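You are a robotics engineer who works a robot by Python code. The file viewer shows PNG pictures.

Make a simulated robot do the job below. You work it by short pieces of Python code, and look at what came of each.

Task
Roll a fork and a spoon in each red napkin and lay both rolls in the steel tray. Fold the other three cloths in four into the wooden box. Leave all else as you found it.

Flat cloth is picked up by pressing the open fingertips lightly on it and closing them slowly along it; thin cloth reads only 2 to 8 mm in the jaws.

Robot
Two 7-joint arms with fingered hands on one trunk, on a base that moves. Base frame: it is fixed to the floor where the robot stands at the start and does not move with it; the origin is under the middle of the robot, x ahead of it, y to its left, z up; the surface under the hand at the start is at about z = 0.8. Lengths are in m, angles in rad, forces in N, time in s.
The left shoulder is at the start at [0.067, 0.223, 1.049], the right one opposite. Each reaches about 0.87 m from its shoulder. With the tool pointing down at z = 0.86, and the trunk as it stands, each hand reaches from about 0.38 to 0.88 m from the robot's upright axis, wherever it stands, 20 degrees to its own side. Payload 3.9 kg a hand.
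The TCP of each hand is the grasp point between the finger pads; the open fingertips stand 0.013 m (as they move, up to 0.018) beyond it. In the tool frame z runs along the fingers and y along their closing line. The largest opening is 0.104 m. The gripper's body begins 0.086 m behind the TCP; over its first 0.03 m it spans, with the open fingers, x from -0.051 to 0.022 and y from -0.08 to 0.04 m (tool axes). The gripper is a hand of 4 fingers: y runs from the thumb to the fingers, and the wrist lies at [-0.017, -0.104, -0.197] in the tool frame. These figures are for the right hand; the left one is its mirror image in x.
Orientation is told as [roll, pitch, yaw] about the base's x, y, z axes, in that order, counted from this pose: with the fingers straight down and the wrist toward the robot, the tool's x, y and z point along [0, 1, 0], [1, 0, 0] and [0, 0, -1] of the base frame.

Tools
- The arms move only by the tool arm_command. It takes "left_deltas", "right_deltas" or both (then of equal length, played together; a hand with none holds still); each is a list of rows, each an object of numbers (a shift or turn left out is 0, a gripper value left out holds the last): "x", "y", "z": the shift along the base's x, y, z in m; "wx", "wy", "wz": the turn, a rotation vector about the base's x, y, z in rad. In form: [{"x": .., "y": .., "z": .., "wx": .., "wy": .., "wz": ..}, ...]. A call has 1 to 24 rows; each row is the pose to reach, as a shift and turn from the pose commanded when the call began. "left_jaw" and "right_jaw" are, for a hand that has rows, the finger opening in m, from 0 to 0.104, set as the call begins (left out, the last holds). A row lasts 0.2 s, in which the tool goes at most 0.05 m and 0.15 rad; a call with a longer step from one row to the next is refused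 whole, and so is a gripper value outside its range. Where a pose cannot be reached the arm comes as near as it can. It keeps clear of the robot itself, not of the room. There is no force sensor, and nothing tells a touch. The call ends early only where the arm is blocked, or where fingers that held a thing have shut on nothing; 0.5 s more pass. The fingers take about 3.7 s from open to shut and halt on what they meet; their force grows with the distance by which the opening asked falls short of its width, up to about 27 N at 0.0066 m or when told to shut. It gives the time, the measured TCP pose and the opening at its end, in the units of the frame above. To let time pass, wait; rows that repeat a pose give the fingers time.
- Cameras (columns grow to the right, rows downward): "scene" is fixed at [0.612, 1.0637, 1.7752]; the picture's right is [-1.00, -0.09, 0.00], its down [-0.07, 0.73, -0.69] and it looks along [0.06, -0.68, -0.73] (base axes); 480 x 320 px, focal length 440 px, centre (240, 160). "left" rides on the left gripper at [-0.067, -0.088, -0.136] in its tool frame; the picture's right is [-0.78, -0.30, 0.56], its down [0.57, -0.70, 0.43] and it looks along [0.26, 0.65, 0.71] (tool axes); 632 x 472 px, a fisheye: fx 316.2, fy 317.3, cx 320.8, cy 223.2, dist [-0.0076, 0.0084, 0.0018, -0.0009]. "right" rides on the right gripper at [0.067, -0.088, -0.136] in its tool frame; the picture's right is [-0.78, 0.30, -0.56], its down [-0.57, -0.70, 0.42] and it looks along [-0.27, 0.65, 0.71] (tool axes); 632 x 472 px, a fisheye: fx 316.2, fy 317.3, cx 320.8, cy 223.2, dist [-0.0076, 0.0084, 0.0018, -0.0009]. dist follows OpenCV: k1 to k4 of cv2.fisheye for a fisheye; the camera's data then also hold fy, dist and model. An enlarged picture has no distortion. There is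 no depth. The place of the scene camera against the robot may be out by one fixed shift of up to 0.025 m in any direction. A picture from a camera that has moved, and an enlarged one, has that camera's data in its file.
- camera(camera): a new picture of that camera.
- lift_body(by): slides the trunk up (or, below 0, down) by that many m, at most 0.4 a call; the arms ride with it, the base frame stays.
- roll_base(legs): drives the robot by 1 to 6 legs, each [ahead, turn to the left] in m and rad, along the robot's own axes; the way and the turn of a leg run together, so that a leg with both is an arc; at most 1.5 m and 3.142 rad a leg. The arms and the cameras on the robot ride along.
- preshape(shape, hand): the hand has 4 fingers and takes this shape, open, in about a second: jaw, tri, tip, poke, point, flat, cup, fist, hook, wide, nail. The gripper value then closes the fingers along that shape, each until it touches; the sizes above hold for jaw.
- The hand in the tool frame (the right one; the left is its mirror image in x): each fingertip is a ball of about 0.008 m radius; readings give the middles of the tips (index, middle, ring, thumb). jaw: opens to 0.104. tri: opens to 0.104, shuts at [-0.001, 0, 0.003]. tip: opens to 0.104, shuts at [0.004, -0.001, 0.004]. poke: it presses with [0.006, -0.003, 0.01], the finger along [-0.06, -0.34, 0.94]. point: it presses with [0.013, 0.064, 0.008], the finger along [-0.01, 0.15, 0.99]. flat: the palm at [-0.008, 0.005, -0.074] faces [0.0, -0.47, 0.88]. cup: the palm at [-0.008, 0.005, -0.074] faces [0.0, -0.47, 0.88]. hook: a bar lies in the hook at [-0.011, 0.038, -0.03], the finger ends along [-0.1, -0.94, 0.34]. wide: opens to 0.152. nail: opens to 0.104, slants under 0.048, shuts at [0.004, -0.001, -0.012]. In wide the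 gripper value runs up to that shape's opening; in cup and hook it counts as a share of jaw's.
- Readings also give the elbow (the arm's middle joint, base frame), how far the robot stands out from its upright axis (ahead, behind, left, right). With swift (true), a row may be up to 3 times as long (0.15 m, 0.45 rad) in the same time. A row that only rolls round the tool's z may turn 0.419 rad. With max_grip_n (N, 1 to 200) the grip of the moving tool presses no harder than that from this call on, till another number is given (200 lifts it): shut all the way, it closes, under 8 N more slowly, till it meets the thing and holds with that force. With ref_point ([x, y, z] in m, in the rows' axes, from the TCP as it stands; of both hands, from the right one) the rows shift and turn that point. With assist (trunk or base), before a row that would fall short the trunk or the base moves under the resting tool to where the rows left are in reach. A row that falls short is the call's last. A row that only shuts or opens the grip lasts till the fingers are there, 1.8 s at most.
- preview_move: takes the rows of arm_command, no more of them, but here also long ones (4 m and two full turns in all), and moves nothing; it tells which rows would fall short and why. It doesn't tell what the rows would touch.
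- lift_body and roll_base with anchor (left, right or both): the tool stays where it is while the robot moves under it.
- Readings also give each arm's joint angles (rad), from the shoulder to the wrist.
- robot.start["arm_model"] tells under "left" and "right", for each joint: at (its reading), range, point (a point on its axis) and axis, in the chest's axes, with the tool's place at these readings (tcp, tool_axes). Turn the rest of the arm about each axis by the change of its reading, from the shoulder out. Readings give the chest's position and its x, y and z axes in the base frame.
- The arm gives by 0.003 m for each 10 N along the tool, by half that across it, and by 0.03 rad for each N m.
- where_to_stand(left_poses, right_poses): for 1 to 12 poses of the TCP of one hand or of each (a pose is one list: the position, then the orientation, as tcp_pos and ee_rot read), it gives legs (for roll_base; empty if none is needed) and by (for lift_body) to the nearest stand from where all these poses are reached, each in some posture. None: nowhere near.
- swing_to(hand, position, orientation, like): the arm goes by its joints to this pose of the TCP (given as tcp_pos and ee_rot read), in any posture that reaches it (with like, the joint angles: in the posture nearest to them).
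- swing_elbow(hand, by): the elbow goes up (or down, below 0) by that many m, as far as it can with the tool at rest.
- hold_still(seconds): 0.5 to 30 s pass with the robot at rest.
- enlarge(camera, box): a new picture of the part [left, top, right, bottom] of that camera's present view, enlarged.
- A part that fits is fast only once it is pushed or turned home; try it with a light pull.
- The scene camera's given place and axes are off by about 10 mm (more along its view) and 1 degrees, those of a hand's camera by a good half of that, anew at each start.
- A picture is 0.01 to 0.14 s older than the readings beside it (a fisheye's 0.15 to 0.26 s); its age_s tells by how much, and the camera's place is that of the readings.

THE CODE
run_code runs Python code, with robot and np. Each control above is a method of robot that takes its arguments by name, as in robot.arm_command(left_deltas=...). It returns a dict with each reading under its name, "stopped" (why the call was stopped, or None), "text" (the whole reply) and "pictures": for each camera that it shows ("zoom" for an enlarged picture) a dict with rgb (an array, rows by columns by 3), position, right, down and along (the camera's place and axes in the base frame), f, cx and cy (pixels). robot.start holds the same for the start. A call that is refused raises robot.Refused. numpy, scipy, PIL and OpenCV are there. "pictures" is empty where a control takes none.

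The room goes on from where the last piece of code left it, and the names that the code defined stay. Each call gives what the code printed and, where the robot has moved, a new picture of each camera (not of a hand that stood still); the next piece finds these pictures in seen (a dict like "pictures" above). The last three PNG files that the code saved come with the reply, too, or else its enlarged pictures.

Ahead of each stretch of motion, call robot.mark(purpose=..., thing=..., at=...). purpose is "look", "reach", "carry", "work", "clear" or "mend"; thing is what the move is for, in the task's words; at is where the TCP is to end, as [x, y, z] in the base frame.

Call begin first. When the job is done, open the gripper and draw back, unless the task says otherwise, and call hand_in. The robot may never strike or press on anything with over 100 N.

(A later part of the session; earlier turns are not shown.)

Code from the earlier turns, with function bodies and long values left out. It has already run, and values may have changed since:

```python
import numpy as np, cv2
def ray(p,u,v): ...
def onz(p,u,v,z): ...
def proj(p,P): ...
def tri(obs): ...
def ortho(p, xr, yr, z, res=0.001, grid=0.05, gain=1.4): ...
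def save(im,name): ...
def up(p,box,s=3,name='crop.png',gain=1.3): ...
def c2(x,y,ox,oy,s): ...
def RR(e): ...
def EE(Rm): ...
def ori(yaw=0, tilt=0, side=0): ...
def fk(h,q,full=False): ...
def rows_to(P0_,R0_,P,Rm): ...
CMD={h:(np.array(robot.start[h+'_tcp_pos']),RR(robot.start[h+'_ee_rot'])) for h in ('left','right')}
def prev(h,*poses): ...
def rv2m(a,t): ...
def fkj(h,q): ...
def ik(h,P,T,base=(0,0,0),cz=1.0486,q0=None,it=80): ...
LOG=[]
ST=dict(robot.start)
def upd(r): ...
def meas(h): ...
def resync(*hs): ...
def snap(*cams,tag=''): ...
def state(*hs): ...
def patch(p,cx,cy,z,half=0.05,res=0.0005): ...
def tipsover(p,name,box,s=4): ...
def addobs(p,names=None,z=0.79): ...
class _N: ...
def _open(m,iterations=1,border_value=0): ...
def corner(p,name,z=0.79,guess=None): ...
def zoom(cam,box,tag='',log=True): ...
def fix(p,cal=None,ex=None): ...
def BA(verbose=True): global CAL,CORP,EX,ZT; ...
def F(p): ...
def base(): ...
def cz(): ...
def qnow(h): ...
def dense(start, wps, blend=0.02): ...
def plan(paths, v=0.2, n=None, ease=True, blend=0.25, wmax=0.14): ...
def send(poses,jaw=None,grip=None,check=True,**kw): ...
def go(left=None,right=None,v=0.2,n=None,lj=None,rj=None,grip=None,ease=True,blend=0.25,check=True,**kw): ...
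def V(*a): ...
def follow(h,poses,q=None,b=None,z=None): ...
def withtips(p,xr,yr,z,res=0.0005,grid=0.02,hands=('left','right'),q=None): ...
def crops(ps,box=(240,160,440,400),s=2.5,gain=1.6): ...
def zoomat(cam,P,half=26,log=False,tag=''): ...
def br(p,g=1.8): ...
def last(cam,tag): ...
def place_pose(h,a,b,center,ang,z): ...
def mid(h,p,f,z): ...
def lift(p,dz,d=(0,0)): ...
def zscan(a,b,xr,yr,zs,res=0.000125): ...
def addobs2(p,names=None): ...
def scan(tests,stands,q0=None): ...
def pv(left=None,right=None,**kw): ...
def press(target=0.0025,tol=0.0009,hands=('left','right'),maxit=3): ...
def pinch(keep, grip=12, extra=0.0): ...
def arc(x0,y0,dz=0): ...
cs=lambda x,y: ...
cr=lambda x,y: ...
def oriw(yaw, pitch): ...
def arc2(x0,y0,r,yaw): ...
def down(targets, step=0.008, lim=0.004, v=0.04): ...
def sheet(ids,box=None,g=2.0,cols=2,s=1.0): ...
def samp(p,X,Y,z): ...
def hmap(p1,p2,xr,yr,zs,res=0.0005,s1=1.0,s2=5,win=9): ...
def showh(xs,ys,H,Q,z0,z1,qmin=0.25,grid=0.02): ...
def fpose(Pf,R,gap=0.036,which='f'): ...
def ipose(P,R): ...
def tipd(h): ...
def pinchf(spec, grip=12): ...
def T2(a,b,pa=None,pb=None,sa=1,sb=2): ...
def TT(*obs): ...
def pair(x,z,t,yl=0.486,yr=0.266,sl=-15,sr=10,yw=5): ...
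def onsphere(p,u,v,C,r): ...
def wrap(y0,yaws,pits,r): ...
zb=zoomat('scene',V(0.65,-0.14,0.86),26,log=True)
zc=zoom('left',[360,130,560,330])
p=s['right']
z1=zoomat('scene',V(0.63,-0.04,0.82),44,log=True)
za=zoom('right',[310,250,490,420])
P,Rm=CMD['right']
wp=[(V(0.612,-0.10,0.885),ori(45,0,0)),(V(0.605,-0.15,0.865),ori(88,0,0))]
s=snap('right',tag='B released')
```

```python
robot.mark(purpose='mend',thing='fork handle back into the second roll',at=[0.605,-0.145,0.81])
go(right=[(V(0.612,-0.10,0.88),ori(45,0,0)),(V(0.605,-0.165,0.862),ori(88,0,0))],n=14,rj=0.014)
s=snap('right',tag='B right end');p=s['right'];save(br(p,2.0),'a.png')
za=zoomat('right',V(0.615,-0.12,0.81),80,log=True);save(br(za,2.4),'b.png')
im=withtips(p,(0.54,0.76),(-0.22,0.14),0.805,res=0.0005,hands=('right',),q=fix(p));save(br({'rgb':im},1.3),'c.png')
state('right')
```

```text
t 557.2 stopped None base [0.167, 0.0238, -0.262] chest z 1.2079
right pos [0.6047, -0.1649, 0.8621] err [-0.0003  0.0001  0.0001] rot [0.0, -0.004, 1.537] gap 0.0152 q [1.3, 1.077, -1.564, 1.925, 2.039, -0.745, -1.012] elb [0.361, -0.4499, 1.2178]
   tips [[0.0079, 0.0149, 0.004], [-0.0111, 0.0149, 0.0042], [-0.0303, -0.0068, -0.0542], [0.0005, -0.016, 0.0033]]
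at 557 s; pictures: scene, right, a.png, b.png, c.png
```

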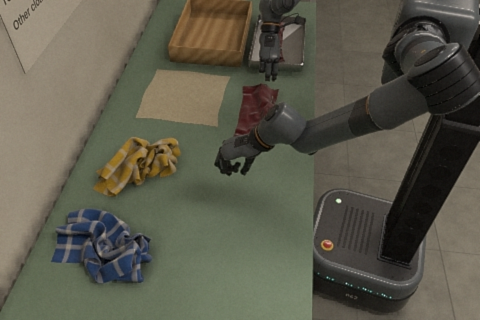

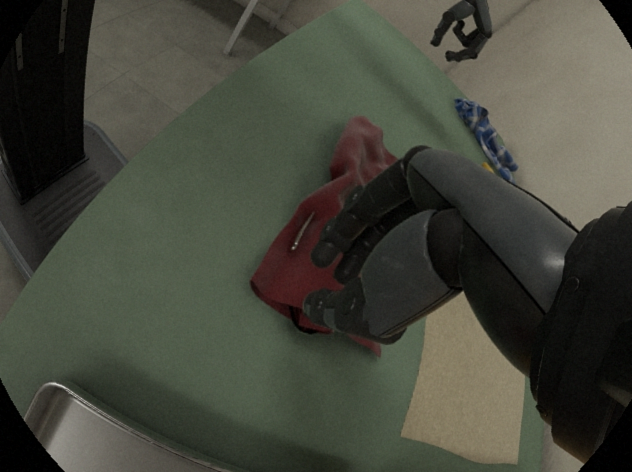

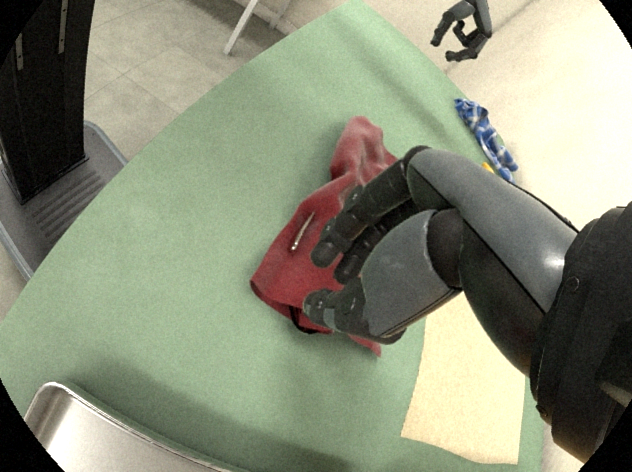

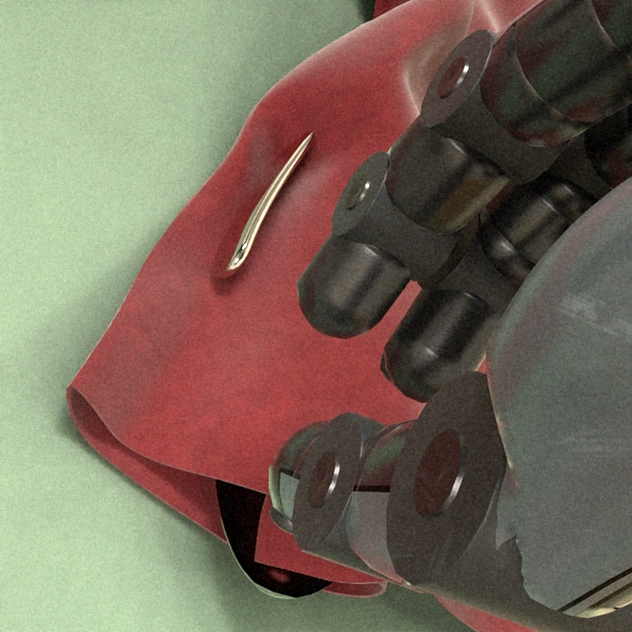

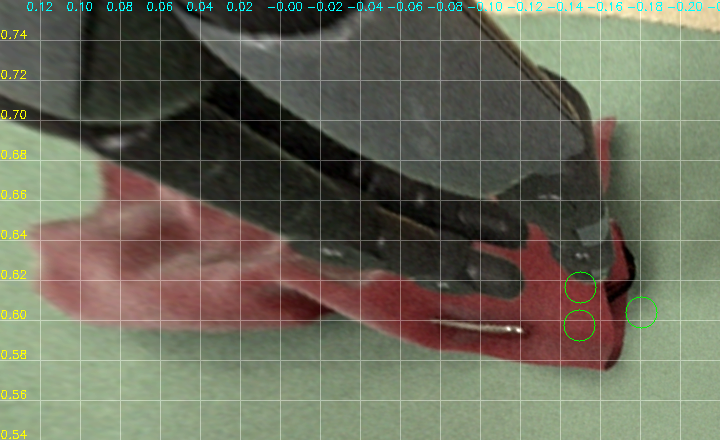

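```python
prev=[q for q in LOG if q['tag']=='B released'][-1]
im=cv2.resize(br(prev,2.5)[330:430,320:450],None,fx=6,fy=6,interpolation=cv2.INTER_CUBIC);save(im,'a.png')
print('end',TT((za,232,268),(prev,371,377)))
zs=zoomat('scene',V(0.61,-0.12,0.81),20,log=True);save(br(zs,1.9),'b.png')
for nm,uv,z in (('end',(232,268),0.812),('hole',(311,133),0.815),('spoon tip',(285,597),0.803),('near corner',(68,395),0.806),('far fold',(385,588),0.802)):
    print(nm,np.round(onz(fix(za),*uv,z),4))
```

```text
end (array([ 0.5976, -0.1205,  0.8049]), [0.0018, 0.0018])
end [ 0.5935 -0.1258  0.812 ]
hole [ 0.5974 -0.0853  0.815 ]
spoon tip [ 0.6315 -0.1769  0.803 ]
near corner [ 0.5759 -0.1645  0.806 ]
far fold [ 0.6529 -0.1649  0.802 ]
at 557 s; pictures: a.png, b.png
```

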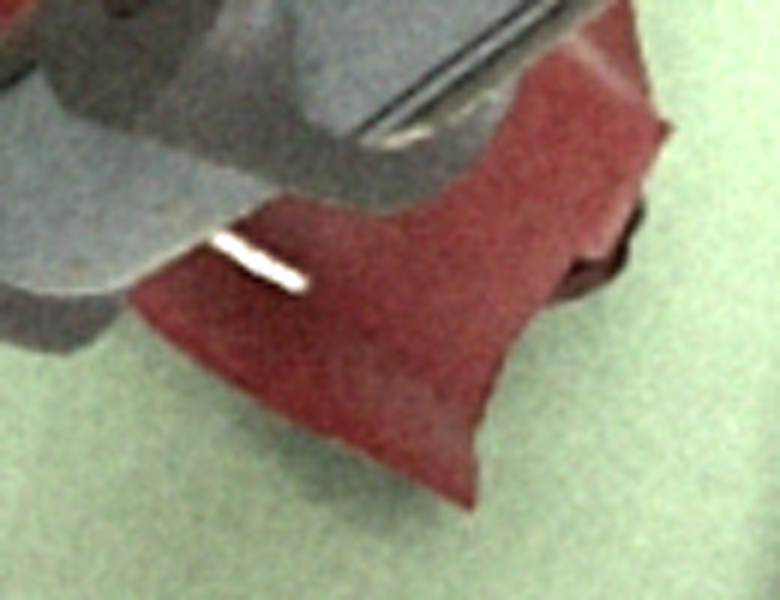

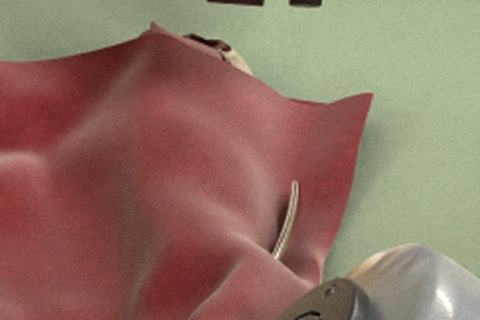

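```python
print('end',TT((za,236,262),(zs,295,182)))
print('near corner',TT((za,68,392),(zs,372,94)))
print('hole',TT((za,311,133),(zs,277,258)))
print(ST['right_fingertips'])
```

```text
end (array([ 0.5962, -0.1193,  0.8053]), [0.0003, 0.0003])
near corner (array([ 0.5756, -0.1633,  0.8046]), [0.0004, 0.0004])
hole (array([ 0.6   , -0.0799,  0.8092]), [0.0006, 0.0006])
[[0.0079, 0.0149, 0.004], [-0.0111, 0.0149, 0.0042], [-0.0303, -0.0068, -0.0542], [0.0005, -0.016, 0.0033]]
at 557 s; pictures: none, as the robot has not moved
```

```python
from scipy.optimize import least_squares
def tips_tri(g,h='right'):
    sx=1 if h=='right' else -1
    return V(sx*(0.0076+0.045*g),g/2+0.0074,0.004),V(sx*0.0003,-g/2-0.0083,0.0033-0.025*g)
def two_pt(T,I,side,h='right',yaw0=85):
    def f(x):
        i,t=tips_tri(x[2],h);return (ori(x[0],x[1],side)@(i-t)-(I-T))*1000
    r=least_squares(f,[yaw0,0,0.02],x_scale=[10,10,0.01]);yaw,tl,g=r.x;i,t=tips_tri(g,h);Rm=ori(yaw,tl,side)
    return (T-Rm@t,Rm),g,yaw,tl
print(np.round(onz(fix(za),140,452,0.806),4),np.round(onz(fix(za),200,477,0.806),4))
Tb=V(0.599,-0.154,0.807)
for y in (-0.131,-0.105,-0.083):
    I=V(0.596+(y+0.12)*0.1,y,0.8105);ps,g,yw,tl=two_pt(Tb,I,-12);print(y,np.round(ps[0],4),round(g,4),round(yw,1),round(tl,1))
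ps,g,yw,tl=two_pt(Tb,V(0.595,-0.131,0.8105),-12)
go(right=[lift(ps,0.03),lift(ps,0.012)],v=0.05,rj=round(g,4))
s=snap('right',tag='pre push');p=s['right']
za=zoomat('right',V(0.60,-0.125,0.81),60,log=True);save(br(za,2.4),'a.png')
zs=zoomat('scene',V(0.60,-0.12,0.81),16,log=True);save(br(zs,1.9),'b.png')
state('right')
```

```text
[ 0.5927 -0.1673  0.806 ] [ 0.6055 -0.1657  0.806 ]
-0.131 [ 0.6001 -0.1436  0.8131] 0.0067 82.0 15.2
-0.105 [ 0.6021 -0.1302  0.8129] 0.0326 82.1 8.1
-0.083 [ 0.6038 -0.1191  0.8128] 0.0547 82.1 6.1
t 558.9 stopped None base [0.167, 0.0238, -0.262] chest z 1.2073
right pos [0.5998, -0.1438, 0.8254] err [-0.0003 -0.0001  0.0003] rot [-0.208, -0.27, 1.431] gap 0.006 q [1.026, 1.154, -1.475, 2.011, 2.087, -0.377, -1.276] elb [0.3162, -0.471, 1.173]
   tips [[0.0085, 0.0115, 0.0039], [-0.0103, 0.0114, 0.0033], [-0.0303, -0.0068, -0.0542], [0.0, -0.0129, 0.0031]]
at 559 s; pictures: scene, right, a.png, b.png
```

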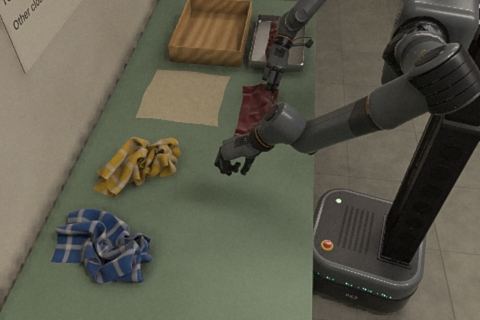

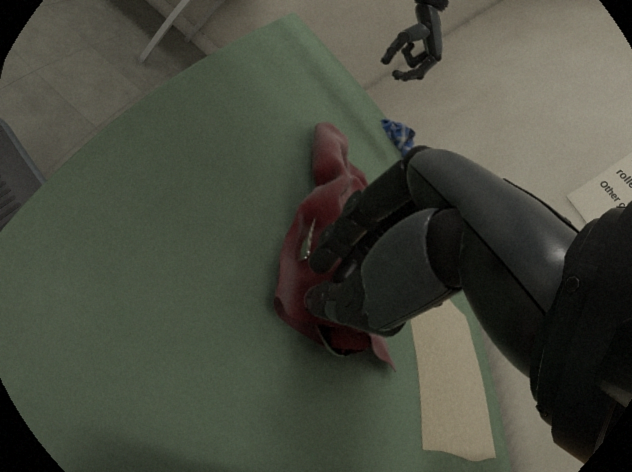

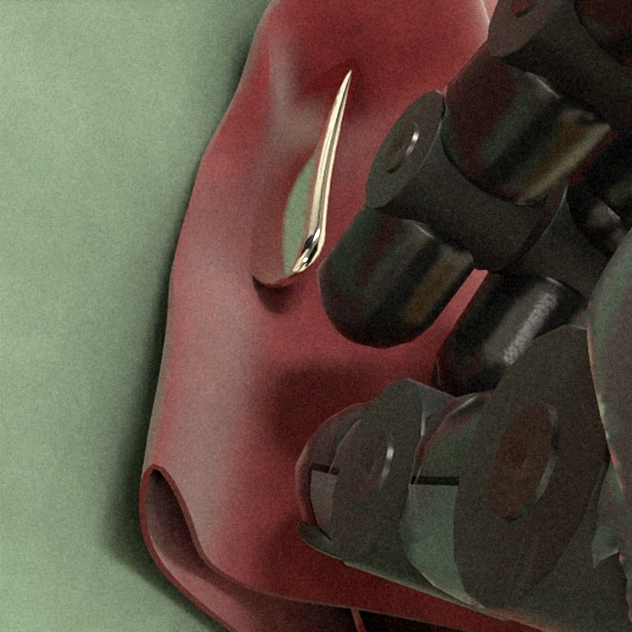

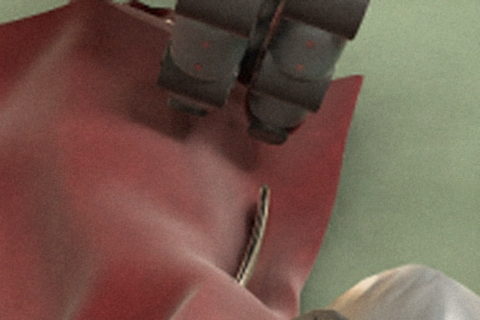

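```python
Tb=V(0.5995,-0.154,0.807)
def Ipt(y): return V(0.5968+(y+0.12)*0.1,y,0.8105)
ps,g0,_,_=two_pt(Tb,Ipt(-0.130),-12)
down({'right':ps},step=0.007,lim=0.004)
print('err',meas('right')[0]-CMD['right'][0])
def open_push(y0,y1):
    N=int(np.ceil((y1-y0)/0.0056));o=[]
    for k in range(1,N+2):
        y=min(y1,y0+0.0056*k);o.append(two_pt(Tb,Ipt(y),-12)[0])
    send({'right':o},{'right':round(two_pt(Tb,Ipt(y1),-12)[1],4)})
open_push(-0.130,-0.106)
s=snap('right',tag='push1');p=s['right']
za=zoomat('right',V(0.60,-0.115,0.81),70,log=True);save(br(za,2.4),'a.png')
zs=zoomat('scene',V(0.60,-0.10,0.81),20,log=True);save(br(zs,1.9),'b.png')
state('right')
```

```text
err [-0.     -0.0008  0.002 ]
t 561.9 stopped None base [0.167, 0.0239, -0.262] chest z 1.2073
right pos [0.603, -0.1323, 0.8171] err [ 0.0003 -0.0016  0.0042] rot [-0.213, -0.14, 1.43] gap 0.0354 q [1.34, 1.063, -1.852, 2.051, 1.756, -0.19, -0.845] elb [0.3628, -0.449, 1.2182]
   tips [[0.0088, 0.0238, 0.0042], [-0.0105, 0.0258, 0.0037], [-0.0303, -0.0068, -0.0542], [-0.0001, -0.03, 0.0033]]
at 562 s; pictures: scene, right, a.png, b.png
```

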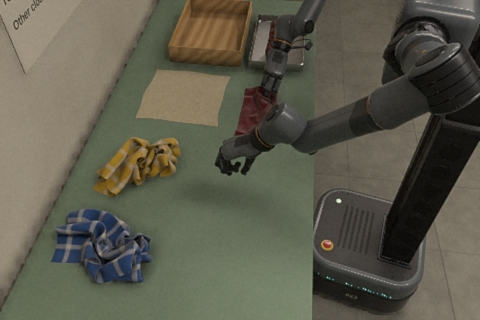

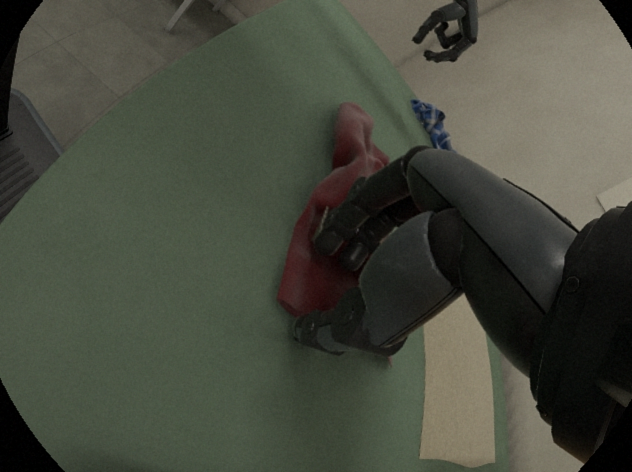

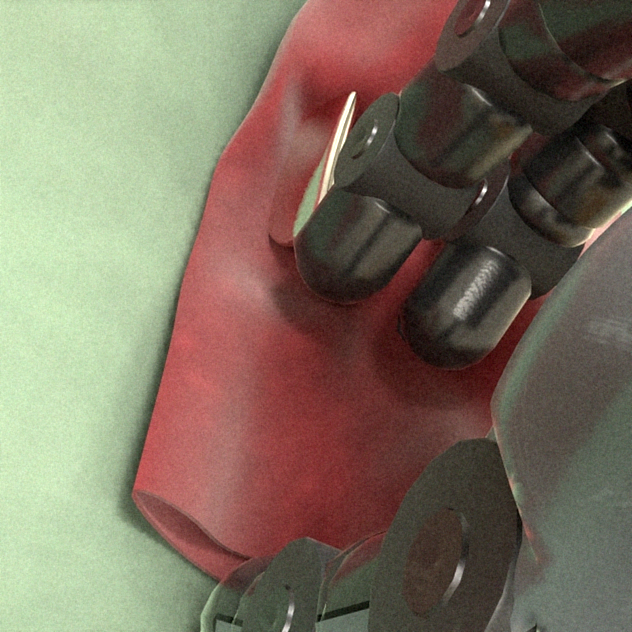

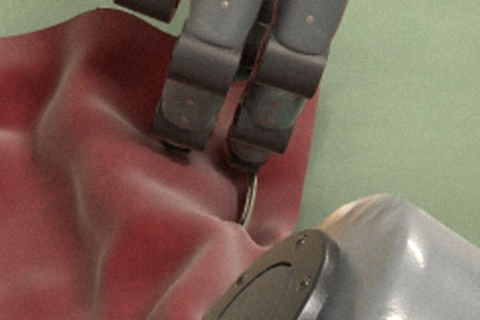

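```python
P,T=meas('right')
for n_,tp in zip(('index','middle','ring','thumb'),ST['right_fingertips']): print(n_,np.round(P+T@V(*tp),4))
print('corner',np.round(onz(fix(za),135,492,0.8046),4),'edge',np.round(onz(fix(za),245,560,0.802),4))
print('hole',TT((za,353,92),(zs,243,228)), np.round(onz(fix(za),353,92,0.8092),4))
print('end low',np.round(onz(fix(za),272,242,0.801),4))
prevz=[q for q in LOG if q.get('zoom') and q['cam']=='right'][-2]
print('before: end low',np.round(onz(fix(prevz),257,282,0.801),4),'hole',np.round(onz(fix(prevz),350,70,0.8092),4),'corner',np.round(onz(fix(prevz),148,468,0.8046),4))
im=withtips(p,(0.54,0.76),(-0.22,0.14),0.805,res=0.0005,hands=('right',),q=fix(p));save(br({'rgb':im},1.3),'c.png')
zs2=zoomat('scene',V(0.63,-0.13,0.81),26,log=True);save(br(zs2,1.9),'b.png')
```

```text
index [ 0.5988 -0.1071  0.8145]
middle [ 0.6175 -0.1084  0.8193]
ring [ 0.6189 -0.1497  0.875 ]
thumb [ 0.5997 -0.1614  0.8097]
corner [ 0.5795 -0.1526  0.8046] edge [ 0.6006 -0.1517  0.802 ]
hole (array([ 0.6004, -0.0712,  0.8107]), [0.0006, 0.0006]) [ 0.6025 -0.069   0.8092]
end low [ 0.5973 -0.1009  0.801 ]
before: end low [ 0.5964 -0.1185  0.801 ] hole [ 0.6042 -0.0764  0.8092] corner [ 0.5795 -0.1571  0.8046]
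at 562 s; pictures: c.png, b.png
```

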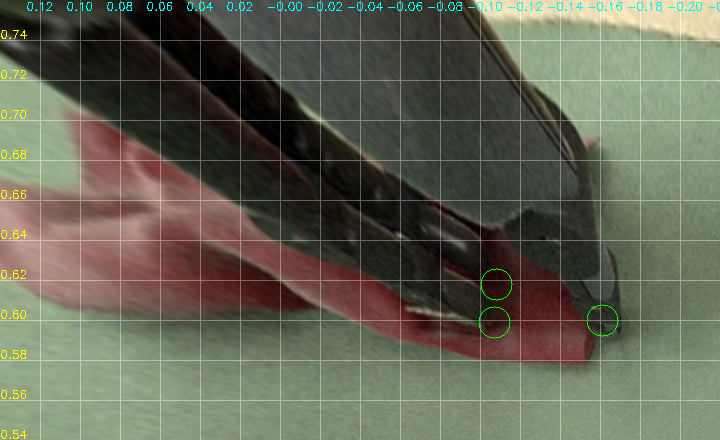

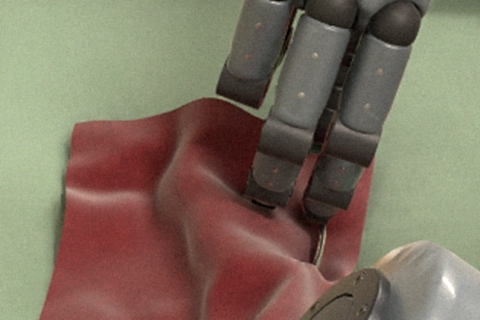

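```python
Tb=V(0.5965,-0.139,0.804)
def Ipt(y): return V(0.5975+(y+0.103)*0.11,y,0.8055)
ps,g0,yw,tl=two_pt(Tb,Ipt(-0.115),-15);print(g0,yw,tl)
go(right=(CMD['right'][0]+V(0,-0.002,0.016),CMD['right'][1]),n=2)
go(right=lift(ps,0.018),n=5,rj=round(g0,4))
down({'right':ps},step=0.009,lim=0.0065)
print('err',meas('right')[0]-CMD['right'][0])
def tipsw(h='right'):
    P,T=meas(h)
    return {n_:np.round(P+T@V(*tp),4) for n_,tp in zip(('index','middle','ring','thumb'),ST[h+'_fingertips'])}
print(tipsw())
s=snap('right',tag='pre push2');p=s['right']
za=zoomat('right',V(0.60,-0.115,0.81),70,log=True);save(br(za,2.4),'a.png')
zs=zoomat('scene',V(0.60,-0.10,0.81),20,log=True);save(br(zs,1.9),'b.png')
```

```text
0.00709321314062895 73.47670993180665 10.796166460424018
err [-0.     -0.0007  0.005 ]
{'index': array([ 0.5955, -0.1154,  0.8104]), 'middle': array([ 0.6132, -0.1223,  0.8166]), 'ring': array([ 0.6085, -0.1507,  0.8721]), 'thumb': array([ 0.5981, -0.1392,  0.8103])}
at 566 s; pictures: scene, right, a.png, b.png
```

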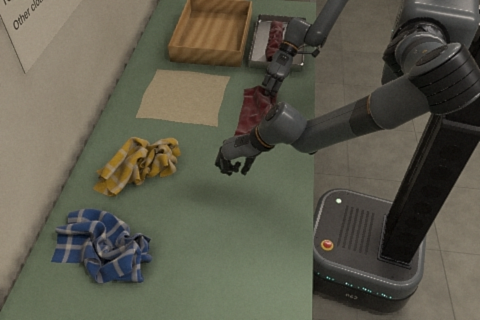

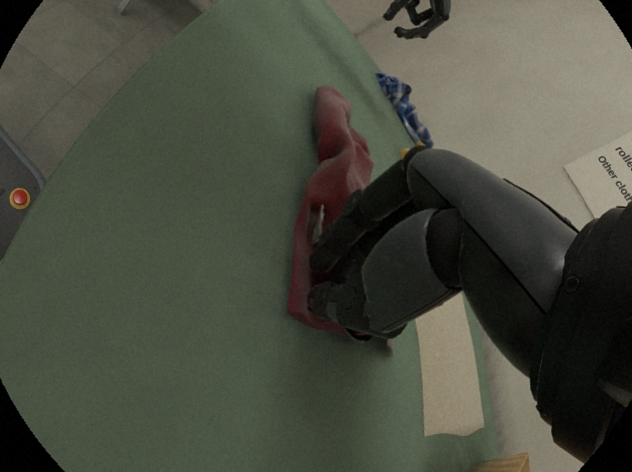

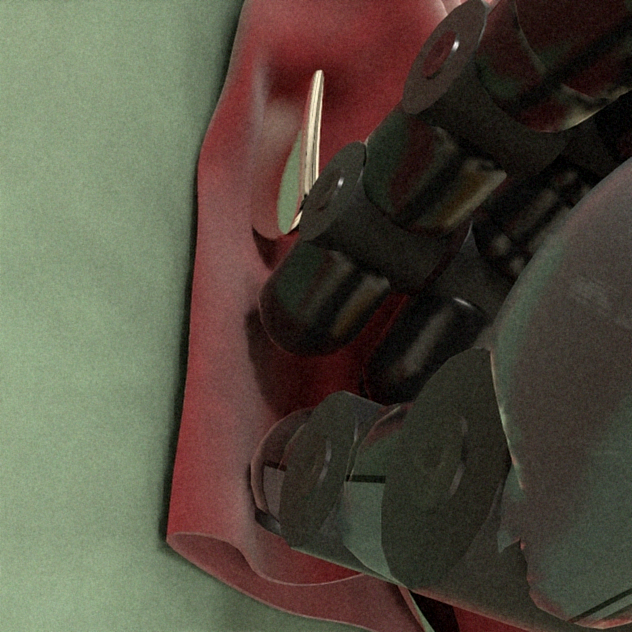

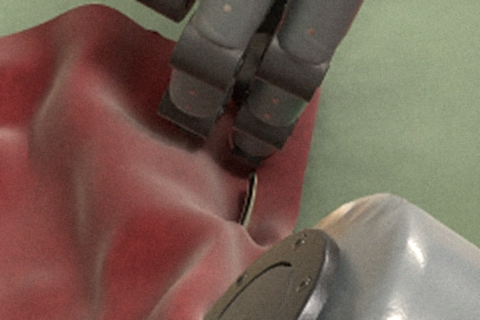

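```python
def Ipt(y): return V(0.598+(y+0.103)*0.11,y,0.8038)
def open_push(y0,y1,side=-15):
    N=int(np.ceil((y1-y0)/0.0056));o=[]
    for k in range(1,N+2):
        y=min(y1,y0+0.0056*k);o.append(two_pt(Tb,Ipt(y),side)[0])
    send({'right':o},{'right':round(two_pt(Tb,Ipt(y1),side)[1],4)})
open_push(-0.115,-0.090)
print('err',meas('right')[0]-CMD['right'][0]);print(tipsw())
s=snap('right',tag='push2');p=s['right']
za=zoomat('right',V(0.60,-0.105,0.81),80,log=True);save(br(za,2.4),'a.png')
zs=zoomat('scene',V(0.60,-0.09,0.81),20,log=True);save(br(zs,1.9),'b.png')
```

```text
err [ 0.0005 -0.      0.0039]
{'index': array([ 0.5989, -0.097 ,  0.8078]), 'middle': array([ 0.6192, -0.0956,  0.8139]), 'ring': array([ 0.6123, -0.1295,  0.8776]), 'thumb': array([ 0.5993, -0.13  ,  0.8106])}
at 568 s; pictures: scene, right, a.png, b.png
```

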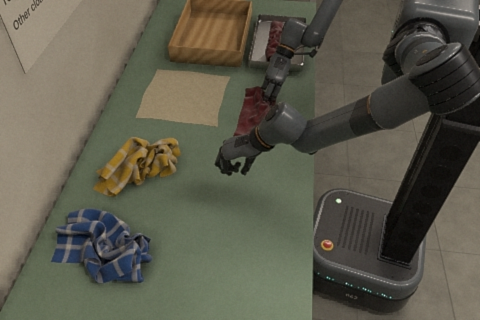

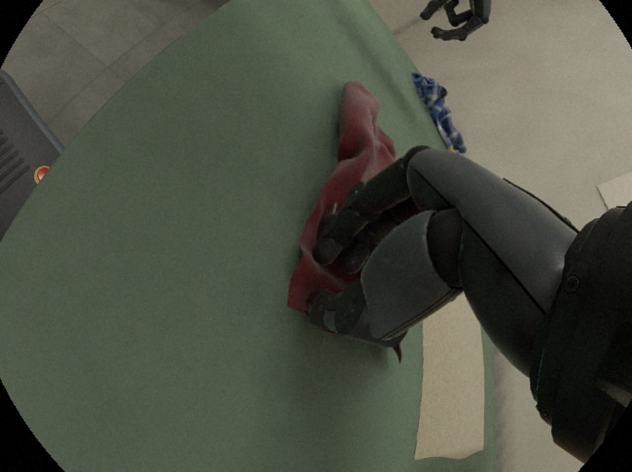

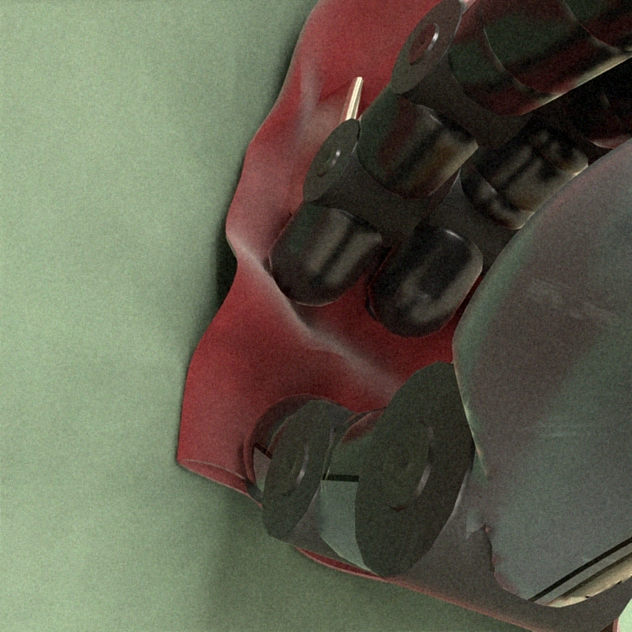

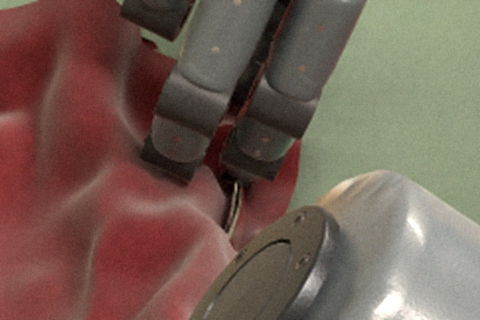

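```python
def Ipt(y): return V(0.598+(y+0.103)*0.09,y,0.8055)
Tb=V(0.5975,-0.139,0.8048)
ps,g,_,_=two_pt(Tb,Ipt(-0.088),-15)
send({'right':[ps]*4},{'right':round(g,4)},200)
print('err',meas('right')[0]-CMD['right'][0]);print(tipsw(),ST['right_finger_gap'])
s=snap('right',tag='push3');p=s['right']
za=zoomat('right',V(0.60,-0.105,0.81),80,log=True);save(br(za,2.4),'a.png')
zs=zoomat('scene',V(0.60,-0.09,0.81),20,log=True);save(br(zs,1.9),'b.png')
```

```text
err [0.0004 0.0023 0.0048]
{'index': array([ 0.5997, -0.0861,  0.8105]), 'middle': array([ 0.6184, -0.0895,  0.8156]), 'ring': array([ 0.614 , -0.1273,  0.8733]), 'thumb': array([ 0.5993, -0.1366,  0.8107])} 0.0352
at 570 s; pictures: scene, right, a.png, b.png
```

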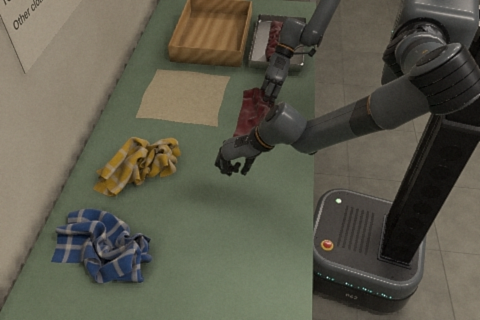

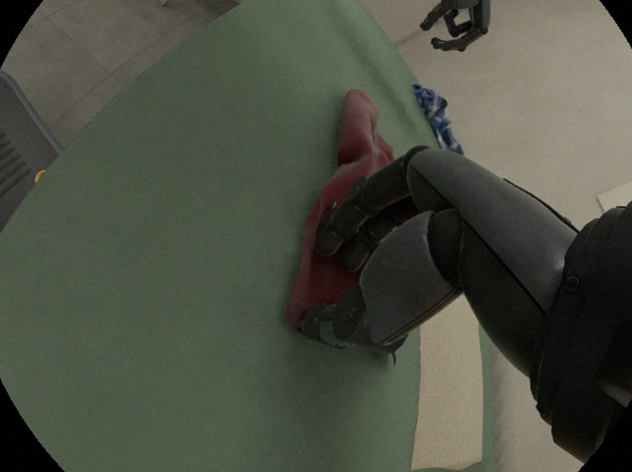

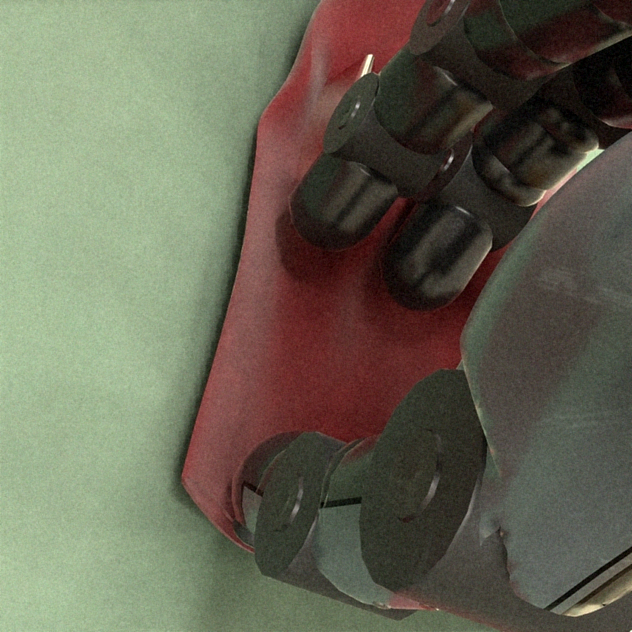

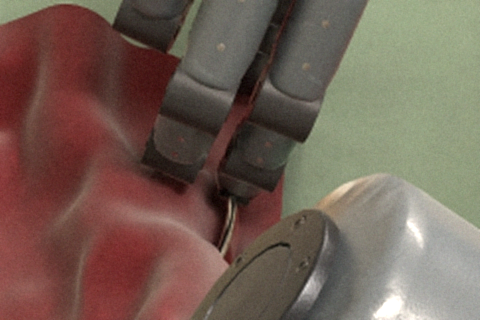

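```python
print('corner',np.round(onz(fix(za),182,480,0.802),4))
print('hole',TT((za,371,55),(zs,221,253)))
z3=zoomat('scene',V(0.60,-0.07,0.81),12,log=True);save(br(z3,2.2),'b.png')
z4=zoomat('right',V(0.60,-0.06,0.81),40,log=True);save(br(z4,2.8),'a.png')
im=withtips(p,(0.54,0.76),(-0.22,0.16),0.805,res=0.0005,hands=('right',),q=fix(p));save(br({'rgb':im},1.3),'c.png')
```

```text
corner [ 0.5857 -0.1379  0.802 ]
hole (array([ 0.6053, -0.0483,  0.8114]), [0.0, 0.0])
at 571 s; pictures: b.png, a.png, c.png
```

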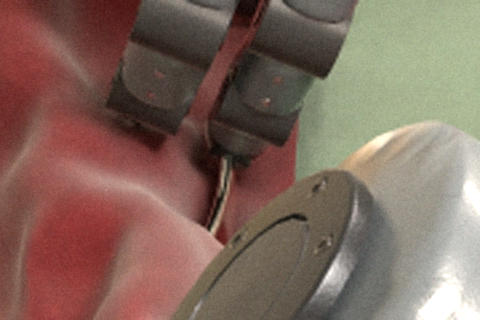

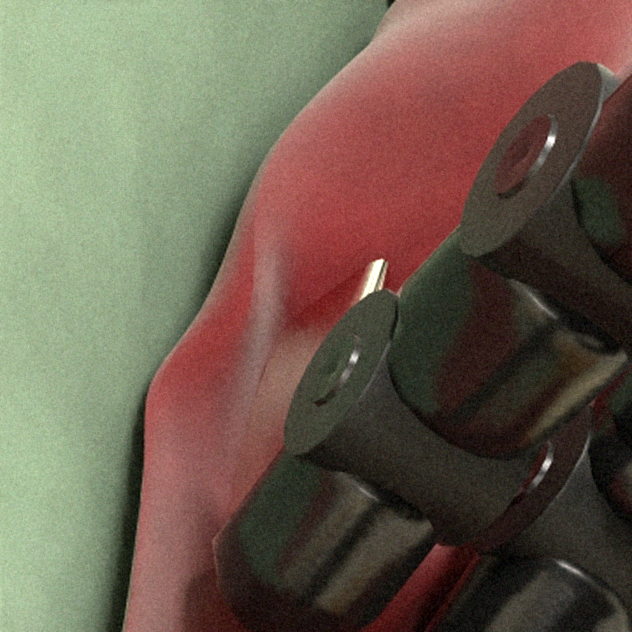

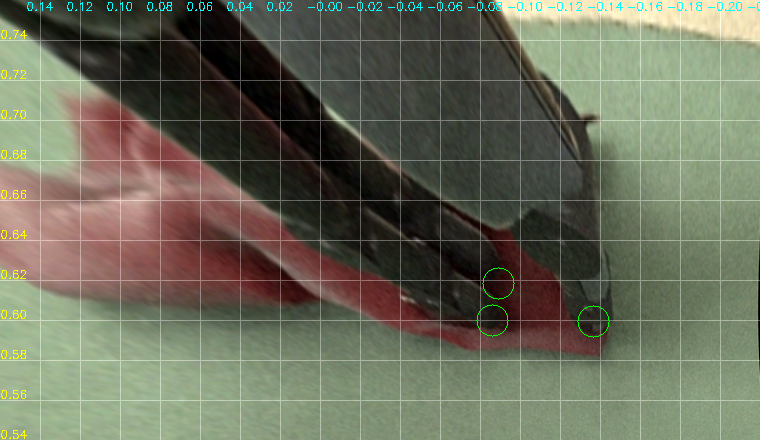

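```python
robot.mark(purpose='mend',thing='fork in the second roll: take it by its head',at=[0.635,0.11,0.81])
wp=[(V(0.66,0.25,0.90),ori(-20,0,0)),(V(0.635,0.165,0.865),ori(-30,0,0))]
pv(left=wp+[(V(0.635,0.11,0.81),ori(-15,0,-10))])
go(left=wp,v=0.12,lj=0.05)
s=snap('left',tag='B left end');p=s['left'];save(br(p,2.0),'a.png')
za=zoomat('left',V(0.64,0.11,0.81),80,log=True);save(br(za,2.4),'b.png')
im=withtips(p,(0.54,0.76),(-0.16,0.22),0.805,res=0.0005,hands=('left','right'),q=fix(p));save(br({'rgb':im},1.3),'c.png')
state('left')
```

```text
8 every row is in reach
t 572.8 stopped None base [0.167, 0.0238, -0.262] chest z 1.2046
left pos [0.6345, 0.1651, 0.8653] err [-0.0005  0.0001  0.0003] rot [0.002, 0.0, -0.518] gap 0.0486 q [0.639, 1.789, -1.452, 2.449, 0.134, -0.571, 1.456] elb [0.411, 0.485, 1.2541]
   tips [[-0.01, 0.0317, 0.0039], [0.0111, 0.0325, 0.004], [0.0298, -0.0075, -0.0532], [0.0006, -0.0341, 0.0025]]
at 573 s; pictures: scene, right, left, a.png, b.png, c.png
```

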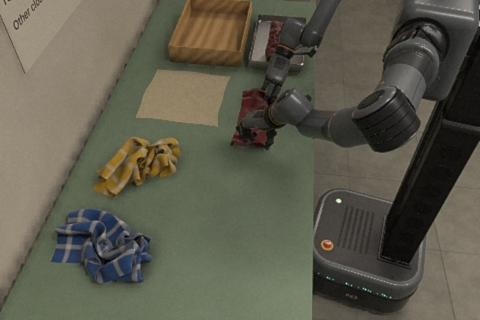

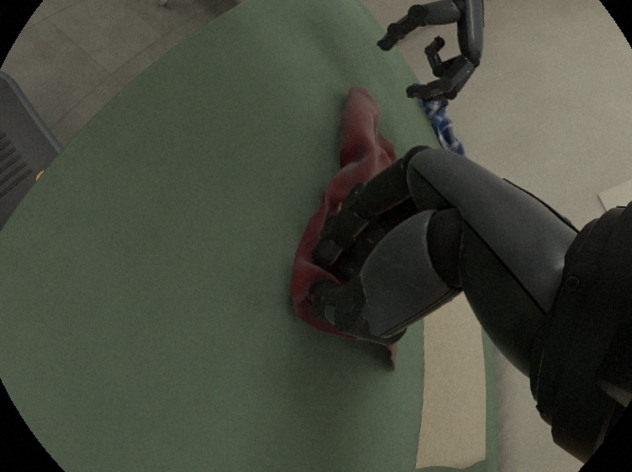

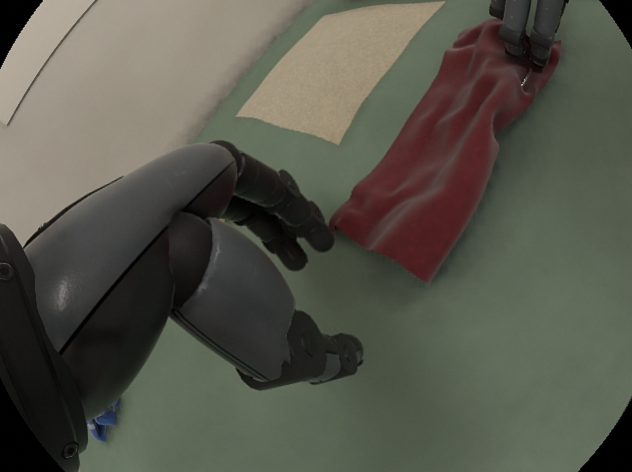

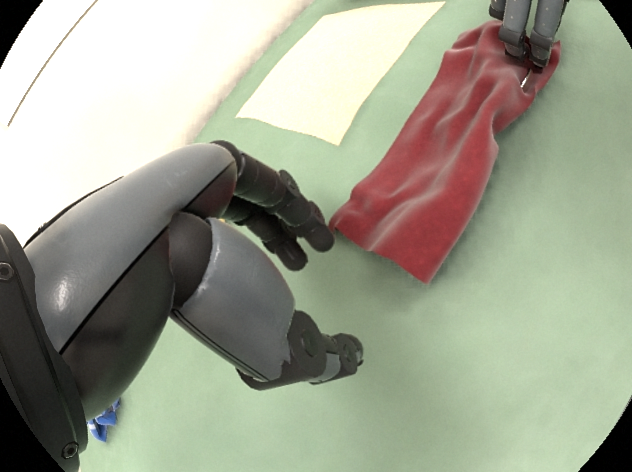

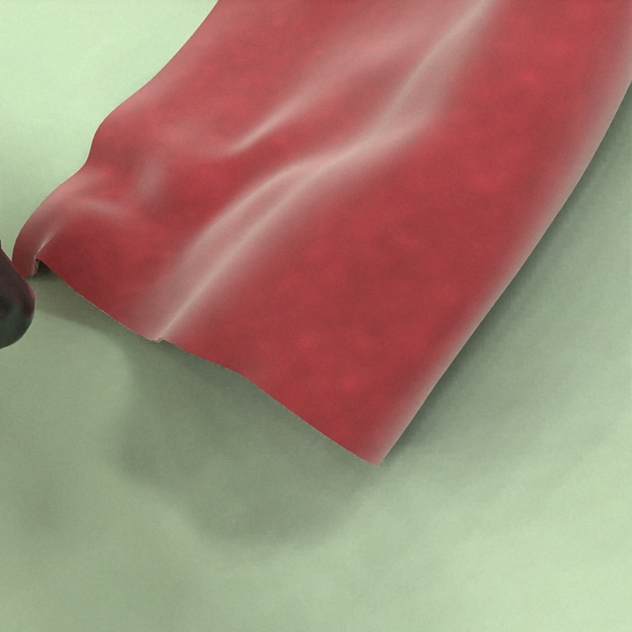

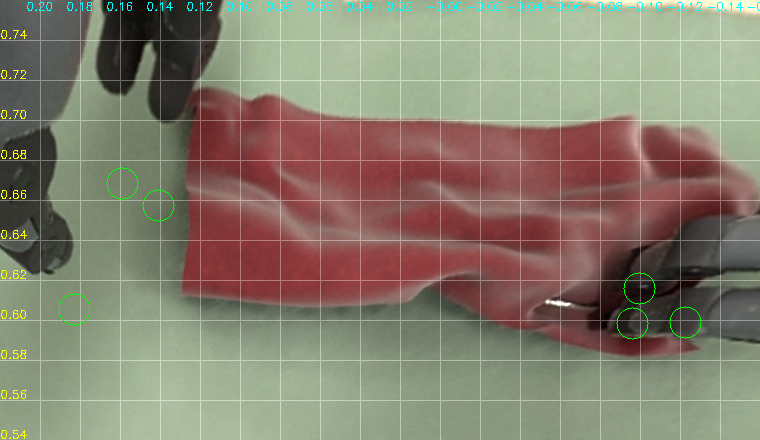

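```python
state('right');print(tipsw())
z3=zoomat('scene',V(0.65,0.125,0.81),18,log=True);save(br(z3,2.2),'a.png')
z4=zoomat('left',V(0.61,-0.07,0.81),40,log=True);save(br(z4,2.2),'b.png')
z5=zoomat('right',V(0.63,0.07,0.82),60,log=True);save(br(z5,2.4),'c.png')
```

```text
t 572.8 stopped None base [0.167, 0.0238, -0.262] chest z 1.2046
right pos [0.6022, -0.113, 0.8116] err [0.0001 0.0012 0.0021] rot [-0.26, -0.094, 1.379] gap 0.0246 q [1.072, 1.061, -1.669, 2.096, 0.986, -0.312, -0.25] elb [0.3372, -0.4579, 1.16]
   tips [[0.0081, 0.0151, 0.0036], [-0.0108, 0.0159, 0.0006], [-0.0301, -0.0068, -0.0591], [0.0011, -0.01, -0.0012]]
{'index': array([ 0.5984, -0.0964,  0.8075]), 'middle': array([ 0.6156, -0.0997,  0.8153]), 'ring': array([ 0.6134, -0.1283,  0.8755]), 'thumb': array([ 0.5989, -0.1226,  0.8115])}
at 573 s; pictures: a.png, b.png, c.png
```

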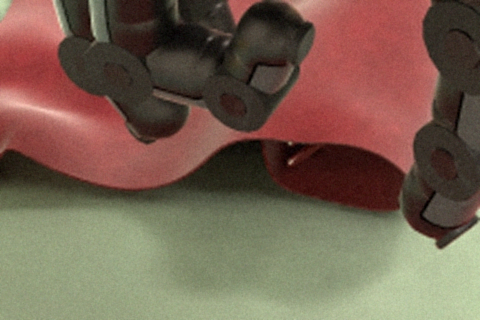

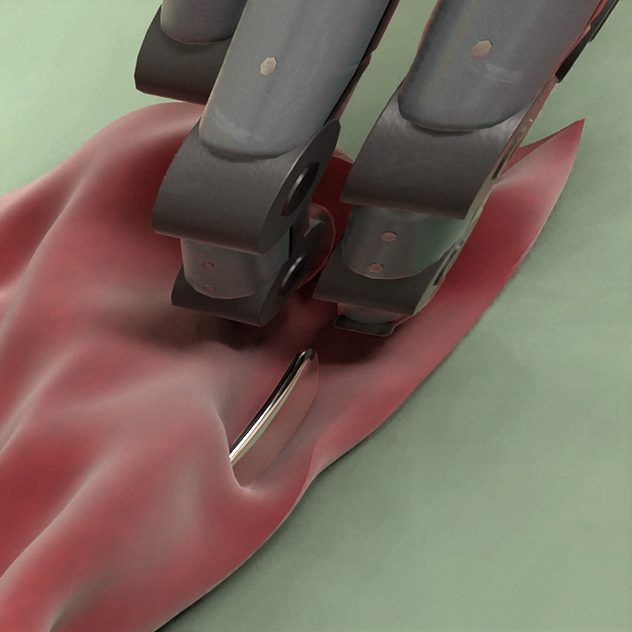

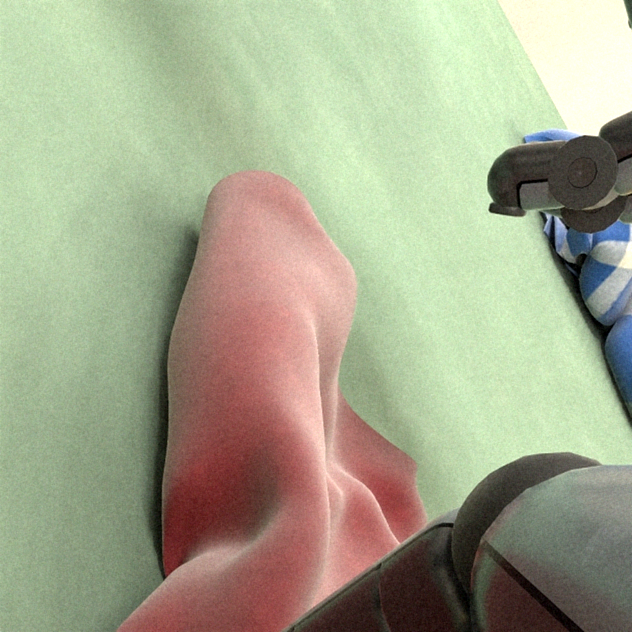

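```python
print('end',np.round(onz(fix(z4),308,352,0.808),4),'hole',np.round(onz(fix(z4),232,462,0.811),4))
P,Rm=CMD['right']
send({'right':[(P+V(0,0,0.001),Rm)]*7},{'right':0},20)
print(tipd('right'),tipsw())
Rl=ori(-14,0,0)
go(left=[(V(0.646,0.115,0.85),ori(-20,0,0)),(V(0.644,0.098,0.832),Rl)],v=0.07)
s=snap('left','right',tag='gate');p=s['left']
im=withtips(p,(0.54,0.76),(-0.16,0.22),0.805,res=0.0005,hands=('left','right'),q=fix(p));save(br({'rgb':im},1.3),'a.png')
z3=zoomat('scene',V(0.65,0.125,0.81),18,log=True);save(br(z3,2.2),'b.png')
z4=zoomat('right',V(0.60,-0.09,0.81),80,log=True);save(br(z4,2.4),'c.png')
print(tipd('right'),tipsw())
```

```text
end [ 0.6047 -0.0756  0.808 ] hole [ 0.6057 -0.0465  0.811 ]
(np.float64(0.0115), np.float64(0.0085)) {'index': array([ 0.5977, -0.1046,  0.8088]), 'middle': array([ 0.6137, -0.1112,  0.8143]), 'ring': array([ 0.6128, -0.1266,  0.8814]), 'thumb': array([ 0.6006, -0.1172,  0.8124])}
(np.float64(0.0122), np.float64(0.0093)) {'index': array([ 0.5983, -0.1036,  0.8082]), 'middle': array([ 0.6143, -0.1102,  0.8136]), 'ring': array([ 0.6129, -0.1266,  0.8817]), 'thumb': array([ 0.6003, -0.1168,  0.8115])}
at 577 s; pictures: scene, right, left, a.png, b.png, c.png
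```

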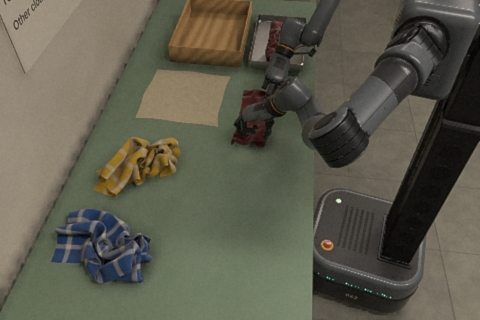

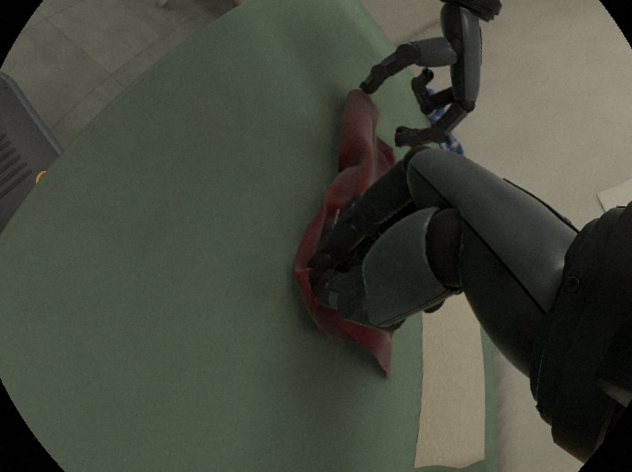

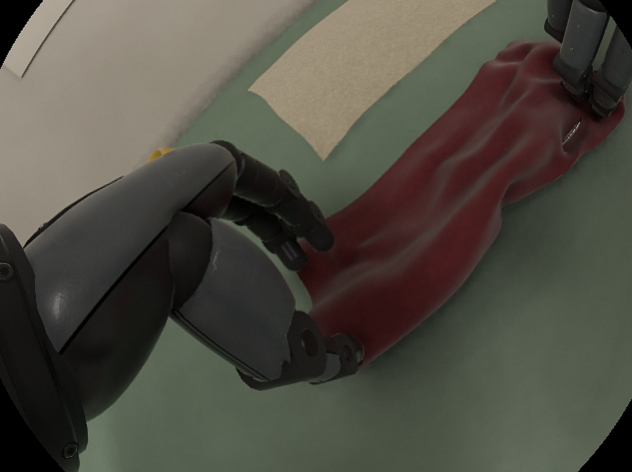

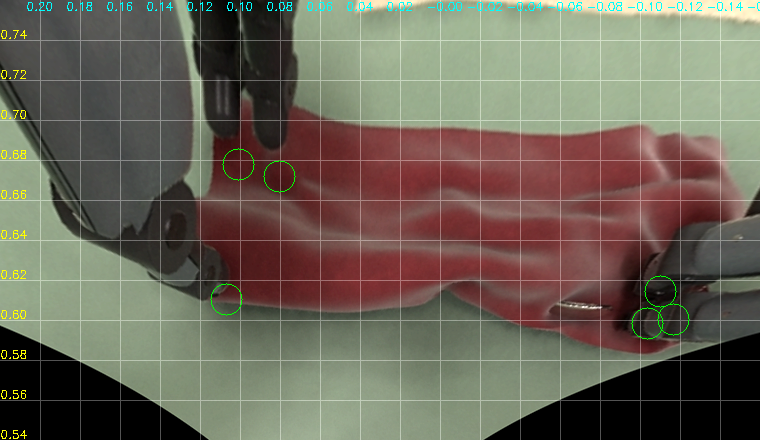

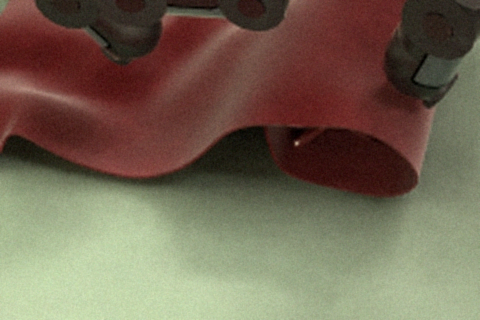

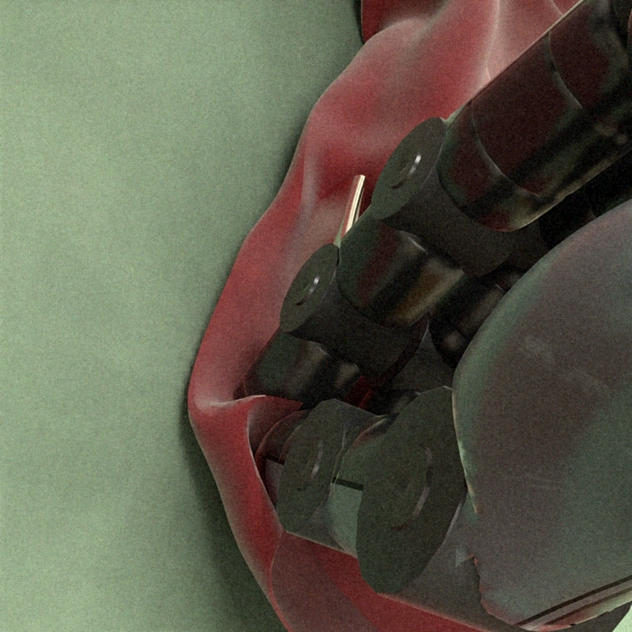

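```python
Rl=ori(-10,0,0)
go(left=(V(0.640,0.094,0.818),Rl),v=0.05,lj=0.042)
down({'left':(V(0.640,0.094,0.8085),Rl)},step=0.005,lim=0.003)
print('left err',meas('left')[0]-CMD['left'][0],tipsw('left'))
P,Rm=CMD['right']
go(right=[(P+V(0.004,0.008,0.003),Rm),(P+V(0.009,0.035,0.003),Rm)],v=0.03)
s=snap('left','right',tag='bunch');p=s['left']
im=withtips(p,(0.54,0.76),(-0.16,0.22),0.805,res=0.0005,hands=('left','right'),q=fix(p));save(br({'rgb':im},1.3),'a.png')
z3=zoomat('scene',V(0.64,0.125,0.81),18,log=True);save(br(z3,2.2),'b.png')
z4=zoomat('left',V(0.61,-0.04,0.81),50,log=True);save(br(z4,2.4),'c.png')
print(tipd('right'),tipsw(),tipsw('left'))
```

```text
left err [ 0.0001 -0.0011  0.0023] {'index': array([0.6671, 0.0788, 0.8067]), 'middle': array([0.6703, 0.0986, 0.806 ]), 'ring': array([0.6376, 0.1236, 0.864 ]), 'thumb': array([0.6106, 0.098 , 0.8086])}
(np.float64(0.0134), np.float64(0.0114)) {'index': array([ 0.6062, -0.0711,  0.8101]), 'middle': array([ 0.623 , -0.0769,  0.8151]), 'ring': array([ 0.6216, -0.0932,  0.8833]), 'thumb': array([ 0.6085, -0.0855,  0.8123])} {'index': array([0.6673, 0.079 , 0.8067]), 'middle': array([0.6706, 0.0988, 0.806 ]), 'ring': array([0.6382, 0.1238, 0.8641]), 'thumb': array([0.6105, 0.098 , 0.808 ])}
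at 582 s; pictures: scene, right, left, a.png, b.png, c.png
```

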